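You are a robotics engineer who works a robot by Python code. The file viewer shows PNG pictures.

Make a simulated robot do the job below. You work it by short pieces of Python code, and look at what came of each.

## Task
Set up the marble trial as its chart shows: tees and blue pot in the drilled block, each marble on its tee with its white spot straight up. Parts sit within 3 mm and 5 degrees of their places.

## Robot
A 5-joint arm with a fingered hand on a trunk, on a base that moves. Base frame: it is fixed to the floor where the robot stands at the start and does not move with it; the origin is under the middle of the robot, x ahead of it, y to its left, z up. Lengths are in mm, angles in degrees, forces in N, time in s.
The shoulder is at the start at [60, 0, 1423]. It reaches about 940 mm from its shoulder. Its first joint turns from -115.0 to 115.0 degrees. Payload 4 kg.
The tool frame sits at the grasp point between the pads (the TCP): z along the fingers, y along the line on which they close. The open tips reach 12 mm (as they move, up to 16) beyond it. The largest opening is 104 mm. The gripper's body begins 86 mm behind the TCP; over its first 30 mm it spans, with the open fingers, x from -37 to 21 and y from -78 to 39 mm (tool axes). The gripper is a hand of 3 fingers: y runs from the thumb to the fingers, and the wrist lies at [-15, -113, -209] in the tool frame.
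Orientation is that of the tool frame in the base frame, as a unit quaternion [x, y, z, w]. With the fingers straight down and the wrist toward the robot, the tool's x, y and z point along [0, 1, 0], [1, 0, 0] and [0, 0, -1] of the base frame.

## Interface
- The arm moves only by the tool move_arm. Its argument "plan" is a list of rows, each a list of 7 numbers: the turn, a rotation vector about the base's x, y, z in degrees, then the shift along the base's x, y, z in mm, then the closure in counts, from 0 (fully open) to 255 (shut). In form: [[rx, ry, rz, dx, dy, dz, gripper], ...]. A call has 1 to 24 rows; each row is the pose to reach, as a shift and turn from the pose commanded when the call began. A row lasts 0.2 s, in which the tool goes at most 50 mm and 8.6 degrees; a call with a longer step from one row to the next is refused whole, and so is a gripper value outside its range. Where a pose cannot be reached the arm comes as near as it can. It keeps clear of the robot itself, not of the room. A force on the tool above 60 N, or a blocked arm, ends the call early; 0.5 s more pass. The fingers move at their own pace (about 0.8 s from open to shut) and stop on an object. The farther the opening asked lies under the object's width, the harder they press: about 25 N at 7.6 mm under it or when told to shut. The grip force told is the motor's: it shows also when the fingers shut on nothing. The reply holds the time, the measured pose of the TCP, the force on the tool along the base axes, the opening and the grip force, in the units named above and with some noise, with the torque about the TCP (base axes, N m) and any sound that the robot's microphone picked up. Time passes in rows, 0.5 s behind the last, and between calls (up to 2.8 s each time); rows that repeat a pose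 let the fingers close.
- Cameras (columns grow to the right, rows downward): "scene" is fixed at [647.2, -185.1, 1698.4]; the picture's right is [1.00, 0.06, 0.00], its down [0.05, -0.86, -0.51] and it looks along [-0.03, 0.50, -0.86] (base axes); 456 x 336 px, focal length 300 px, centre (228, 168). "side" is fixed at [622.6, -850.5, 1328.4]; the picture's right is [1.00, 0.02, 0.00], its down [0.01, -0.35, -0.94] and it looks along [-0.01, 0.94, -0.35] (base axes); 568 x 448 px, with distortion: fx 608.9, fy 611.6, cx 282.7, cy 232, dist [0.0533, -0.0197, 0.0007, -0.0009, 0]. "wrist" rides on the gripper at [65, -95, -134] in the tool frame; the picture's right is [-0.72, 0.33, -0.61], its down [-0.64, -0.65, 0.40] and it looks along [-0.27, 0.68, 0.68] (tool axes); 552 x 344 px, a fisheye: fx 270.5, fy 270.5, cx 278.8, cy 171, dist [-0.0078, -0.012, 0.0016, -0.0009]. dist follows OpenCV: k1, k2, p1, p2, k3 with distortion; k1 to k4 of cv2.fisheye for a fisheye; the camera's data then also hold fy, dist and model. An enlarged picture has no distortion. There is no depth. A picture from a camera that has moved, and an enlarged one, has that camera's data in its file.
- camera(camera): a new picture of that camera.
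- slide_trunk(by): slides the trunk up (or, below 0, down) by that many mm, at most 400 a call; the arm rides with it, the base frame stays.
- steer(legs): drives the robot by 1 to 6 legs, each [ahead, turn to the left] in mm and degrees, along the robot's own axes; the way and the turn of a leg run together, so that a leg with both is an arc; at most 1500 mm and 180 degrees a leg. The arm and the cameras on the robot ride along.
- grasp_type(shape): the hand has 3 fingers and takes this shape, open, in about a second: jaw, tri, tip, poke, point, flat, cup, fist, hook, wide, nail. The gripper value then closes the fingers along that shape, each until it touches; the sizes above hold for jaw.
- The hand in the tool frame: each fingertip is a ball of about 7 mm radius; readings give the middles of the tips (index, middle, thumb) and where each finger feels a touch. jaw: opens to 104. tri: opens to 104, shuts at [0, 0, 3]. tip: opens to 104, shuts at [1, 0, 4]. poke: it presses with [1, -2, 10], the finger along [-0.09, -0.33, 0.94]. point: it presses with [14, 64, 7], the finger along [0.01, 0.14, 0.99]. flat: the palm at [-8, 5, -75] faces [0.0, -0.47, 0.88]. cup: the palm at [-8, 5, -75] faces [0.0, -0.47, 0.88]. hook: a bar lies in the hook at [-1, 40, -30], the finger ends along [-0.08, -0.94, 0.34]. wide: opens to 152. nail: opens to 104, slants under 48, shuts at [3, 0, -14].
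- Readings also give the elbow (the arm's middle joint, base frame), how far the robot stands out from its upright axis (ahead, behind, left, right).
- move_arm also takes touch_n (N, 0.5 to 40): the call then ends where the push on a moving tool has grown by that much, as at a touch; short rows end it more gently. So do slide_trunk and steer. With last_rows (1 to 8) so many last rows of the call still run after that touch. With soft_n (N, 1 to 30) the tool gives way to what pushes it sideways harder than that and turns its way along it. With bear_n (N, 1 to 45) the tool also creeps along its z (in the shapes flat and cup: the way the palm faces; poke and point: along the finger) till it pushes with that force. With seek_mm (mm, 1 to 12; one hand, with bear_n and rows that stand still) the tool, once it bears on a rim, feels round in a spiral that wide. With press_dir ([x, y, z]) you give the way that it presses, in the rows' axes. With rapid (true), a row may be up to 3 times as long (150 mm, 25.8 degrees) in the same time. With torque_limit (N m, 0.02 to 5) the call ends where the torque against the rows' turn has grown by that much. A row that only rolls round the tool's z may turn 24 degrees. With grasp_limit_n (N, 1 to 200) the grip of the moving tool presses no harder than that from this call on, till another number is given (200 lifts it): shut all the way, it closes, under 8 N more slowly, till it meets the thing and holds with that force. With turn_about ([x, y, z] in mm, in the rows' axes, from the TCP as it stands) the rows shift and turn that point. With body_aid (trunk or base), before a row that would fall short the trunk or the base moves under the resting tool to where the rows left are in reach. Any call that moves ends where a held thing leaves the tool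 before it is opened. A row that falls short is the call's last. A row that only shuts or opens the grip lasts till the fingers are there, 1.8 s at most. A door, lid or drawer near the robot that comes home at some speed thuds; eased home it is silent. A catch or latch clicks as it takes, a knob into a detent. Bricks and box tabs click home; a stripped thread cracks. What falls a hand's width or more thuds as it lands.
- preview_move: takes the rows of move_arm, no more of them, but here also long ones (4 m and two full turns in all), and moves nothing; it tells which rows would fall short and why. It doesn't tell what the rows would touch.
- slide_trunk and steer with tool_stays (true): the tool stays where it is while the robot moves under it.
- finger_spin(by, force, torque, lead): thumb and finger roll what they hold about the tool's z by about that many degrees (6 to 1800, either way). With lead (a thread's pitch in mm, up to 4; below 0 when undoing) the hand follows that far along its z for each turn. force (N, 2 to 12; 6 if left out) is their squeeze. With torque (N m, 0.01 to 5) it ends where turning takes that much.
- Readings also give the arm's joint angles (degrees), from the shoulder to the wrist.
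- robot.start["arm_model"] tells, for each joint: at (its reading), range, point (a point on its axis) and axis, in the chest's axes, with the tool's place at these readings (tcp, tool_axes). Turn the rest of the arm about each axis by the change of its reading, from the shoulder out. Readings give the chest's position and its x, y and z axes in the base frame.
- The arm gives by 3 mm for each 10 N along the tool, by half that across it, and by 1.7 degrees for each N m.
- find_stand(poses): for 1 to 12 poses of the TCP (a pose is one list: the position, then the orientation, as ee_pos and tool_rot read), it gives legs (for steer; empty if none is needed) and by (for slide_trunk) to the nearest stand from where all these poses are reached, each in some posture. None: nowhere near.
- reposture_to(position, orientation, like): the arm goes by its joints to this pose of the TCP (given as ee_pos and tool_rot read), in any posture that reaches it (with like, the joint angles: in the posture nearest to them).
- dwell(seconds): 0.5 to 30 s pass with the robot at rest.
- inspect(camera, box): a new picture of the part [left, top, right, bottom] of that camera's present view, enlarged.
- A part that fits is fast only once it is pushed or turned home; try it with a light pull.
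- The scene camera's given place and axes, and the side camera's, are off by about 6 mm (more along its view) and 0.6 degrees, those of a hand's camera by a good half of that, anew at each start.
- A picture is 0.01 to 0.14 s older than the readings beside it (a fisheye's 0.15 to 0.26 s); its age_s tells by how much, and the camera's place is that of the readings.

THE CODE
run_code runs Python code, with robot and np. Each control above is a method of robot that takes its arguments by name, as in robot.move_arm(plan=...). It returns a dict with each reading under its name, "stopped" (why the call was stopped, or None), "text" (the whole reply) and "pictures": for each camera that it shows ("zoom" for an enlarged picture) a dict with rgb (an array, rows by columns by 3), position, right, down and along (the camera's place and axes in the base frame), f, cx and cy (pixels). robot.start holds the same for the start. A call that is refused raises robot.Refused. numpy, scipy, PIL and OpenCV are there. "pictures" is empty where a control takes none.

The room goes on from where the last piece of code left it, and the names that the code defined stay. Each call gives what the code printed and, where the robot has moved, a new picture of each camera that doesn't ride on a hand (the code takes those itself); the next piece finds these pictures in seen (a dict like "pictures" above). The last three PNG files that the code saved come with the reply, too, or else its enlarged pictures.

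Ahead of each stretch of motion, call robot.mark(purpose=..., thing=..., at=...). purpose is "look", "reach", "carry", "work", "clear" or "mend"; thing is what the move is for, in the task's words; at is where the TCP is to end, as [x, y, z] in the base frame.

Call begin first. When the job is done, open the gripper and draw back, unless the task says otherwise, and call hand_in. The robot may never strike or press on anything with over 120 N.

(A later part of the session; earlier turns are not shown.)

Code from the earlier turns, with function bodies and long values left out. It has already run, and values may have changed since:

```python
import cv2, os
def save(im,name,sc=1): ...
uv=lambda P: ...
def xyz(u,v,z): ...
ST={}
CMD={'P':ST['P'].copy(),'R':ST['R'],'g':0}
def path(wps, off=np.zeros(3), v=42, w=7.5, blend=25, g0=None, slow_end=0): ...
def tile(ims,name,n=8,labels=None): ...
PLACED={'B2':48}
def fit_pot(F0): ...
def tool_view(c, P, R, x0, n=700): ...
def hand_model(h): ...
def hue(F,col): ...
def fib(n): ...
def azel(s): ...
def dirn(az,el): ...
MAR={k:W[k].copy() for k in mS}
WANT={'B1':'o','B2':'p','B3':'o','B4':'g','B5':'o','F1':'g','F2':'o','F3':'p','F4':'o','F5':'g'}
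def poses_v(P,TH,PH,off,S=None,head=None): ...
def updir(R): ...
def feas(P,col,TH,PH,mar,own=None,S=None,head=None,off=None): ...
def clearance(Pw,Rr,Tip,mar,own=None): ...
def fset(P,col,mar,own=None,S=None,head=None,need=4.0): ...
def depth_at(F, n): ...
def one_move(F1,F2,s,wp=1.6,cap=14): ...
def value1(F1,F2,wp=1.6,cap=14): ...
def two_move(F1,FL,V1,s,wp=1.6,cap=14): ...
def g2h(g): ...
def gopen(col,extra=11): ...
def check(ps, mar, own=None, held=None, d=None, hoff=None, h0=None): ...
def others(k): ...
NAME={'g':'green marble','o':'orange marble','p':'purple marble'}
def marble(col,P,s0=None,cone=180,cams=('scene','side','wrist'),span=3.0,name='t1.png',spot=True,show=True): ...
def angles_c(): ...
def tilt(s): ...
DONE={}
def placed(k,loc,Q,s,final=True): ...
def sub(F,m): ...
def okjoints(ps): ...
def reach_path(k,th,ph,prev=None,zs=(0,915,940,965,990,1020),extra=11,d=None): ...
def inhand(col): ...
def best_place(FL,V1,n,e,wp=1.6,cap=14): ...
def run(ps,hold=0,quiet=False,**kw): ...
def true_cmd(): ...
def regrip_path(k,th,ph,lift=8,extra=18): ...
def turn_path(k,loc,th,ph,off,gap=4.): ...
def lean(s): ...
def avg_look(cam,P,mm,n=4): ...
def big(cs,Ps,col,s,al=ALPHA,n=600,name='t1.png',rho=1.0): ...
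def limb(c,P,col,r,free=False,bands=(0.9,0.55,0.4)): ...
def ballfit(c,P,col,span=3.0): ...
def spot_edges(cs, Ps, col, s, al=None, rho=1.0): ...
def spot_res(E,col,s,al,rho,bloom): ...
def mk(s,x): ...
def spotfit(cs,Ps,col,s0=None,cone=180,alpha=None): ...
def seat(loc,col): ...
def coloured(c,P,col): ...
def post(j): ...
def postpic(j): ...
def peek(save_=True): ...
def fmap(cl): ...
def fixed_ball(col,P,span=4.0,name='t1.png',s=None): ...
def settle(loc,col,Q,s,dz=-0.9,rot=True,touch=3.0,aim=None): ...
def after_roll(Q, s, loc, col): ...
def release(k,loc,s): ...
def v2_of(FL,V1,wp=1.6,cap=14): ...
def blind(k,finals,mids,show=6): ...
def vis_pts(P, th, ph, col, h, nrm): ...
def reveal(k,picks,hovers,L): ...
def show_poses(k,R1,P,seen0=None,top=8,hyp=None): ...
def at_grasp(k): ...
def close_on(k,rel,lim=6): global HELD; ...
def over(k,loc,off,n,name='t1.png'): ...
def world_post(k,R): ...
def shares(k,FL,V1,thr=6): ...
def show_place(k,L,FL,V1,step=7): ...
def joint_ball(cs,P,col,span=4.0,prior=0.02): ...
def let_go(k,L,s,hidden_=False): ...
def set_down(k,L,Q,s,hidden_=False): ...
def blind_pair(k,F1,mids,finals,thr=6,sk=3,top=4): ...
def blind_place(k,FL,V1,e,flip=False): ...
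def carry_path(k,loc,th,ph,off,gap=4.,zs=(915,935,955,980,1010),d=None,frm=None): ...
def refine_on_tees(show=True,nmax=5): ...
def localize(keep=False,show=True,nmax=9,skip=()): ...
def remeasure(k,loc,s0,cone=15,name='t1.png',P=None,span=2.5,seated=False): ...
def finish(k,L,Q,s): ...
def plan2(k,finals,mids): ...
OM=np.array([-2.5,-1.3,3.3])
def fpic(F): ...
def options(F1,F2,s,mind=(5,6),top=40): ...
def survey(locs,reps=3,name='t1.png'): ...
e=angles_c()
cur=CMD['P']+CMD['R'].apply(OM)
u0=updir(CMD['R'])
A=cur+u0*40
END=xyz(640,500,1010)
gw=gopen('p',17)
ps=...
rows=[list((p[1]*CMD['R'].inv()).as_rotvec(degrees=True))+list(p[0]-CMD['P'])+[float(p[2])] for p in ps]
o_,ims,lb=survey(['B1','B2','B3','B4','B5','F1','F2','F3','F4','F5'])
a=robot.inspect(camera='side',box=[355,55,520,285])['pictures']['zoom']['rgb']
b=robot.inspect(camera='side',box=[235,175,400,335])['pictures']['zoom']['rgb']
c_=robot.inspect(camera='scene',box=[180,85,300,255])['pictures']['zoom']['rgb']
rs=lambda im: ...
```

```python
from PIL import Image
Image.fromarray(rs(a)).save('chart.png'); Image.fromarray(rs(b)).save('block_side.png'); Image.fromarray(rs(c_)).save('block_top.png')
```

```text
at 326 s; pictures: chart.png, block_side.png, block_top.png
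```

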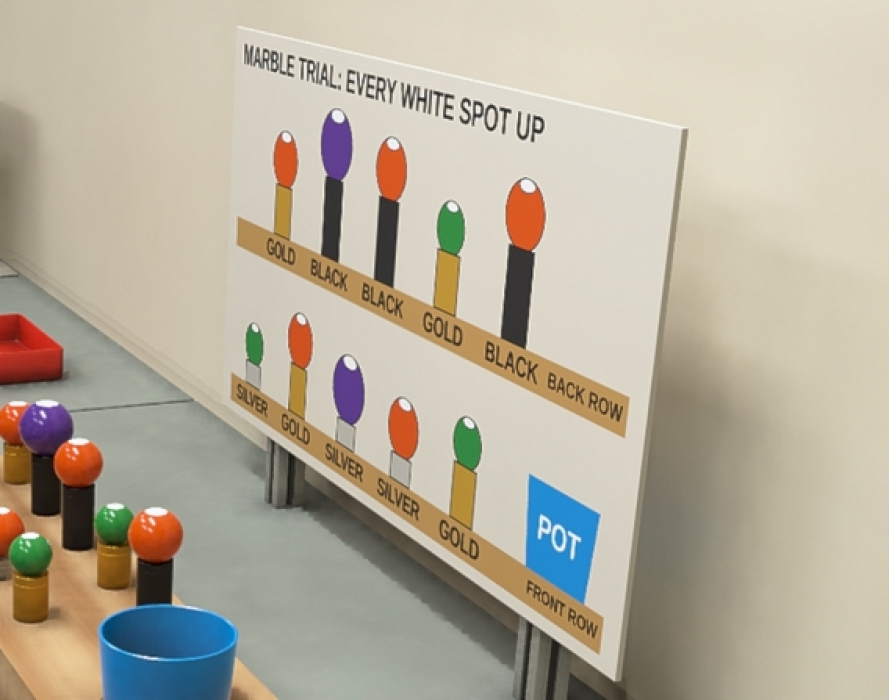

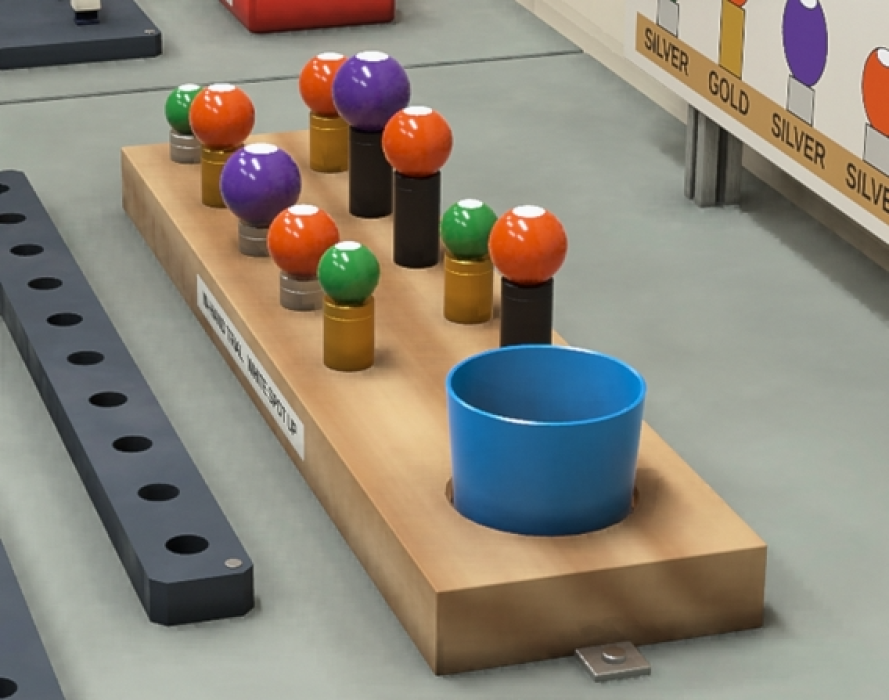

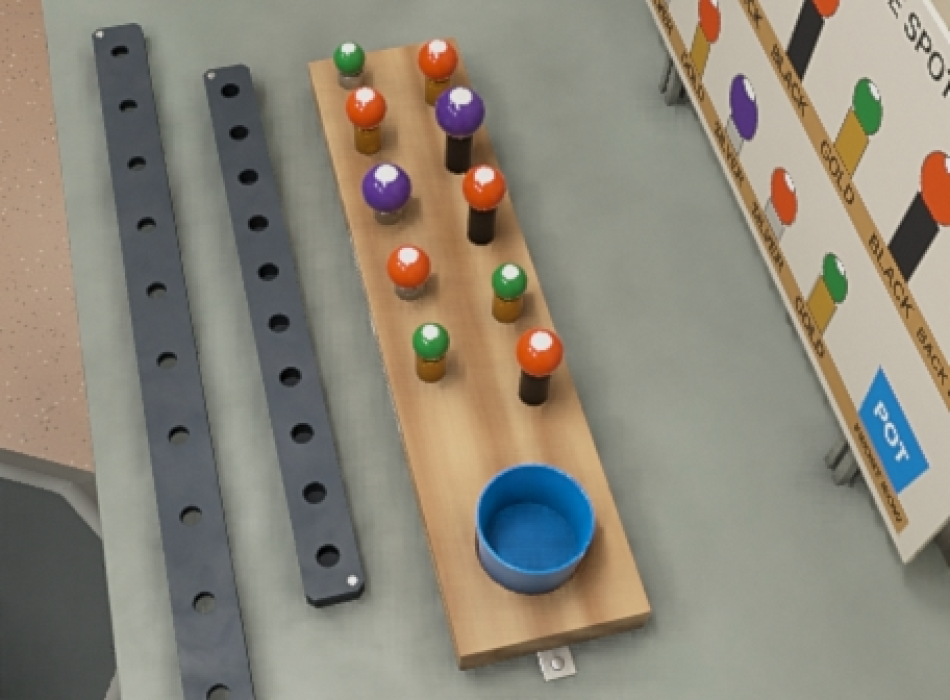

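Request:
hand_in()

```text
Handed in.
```

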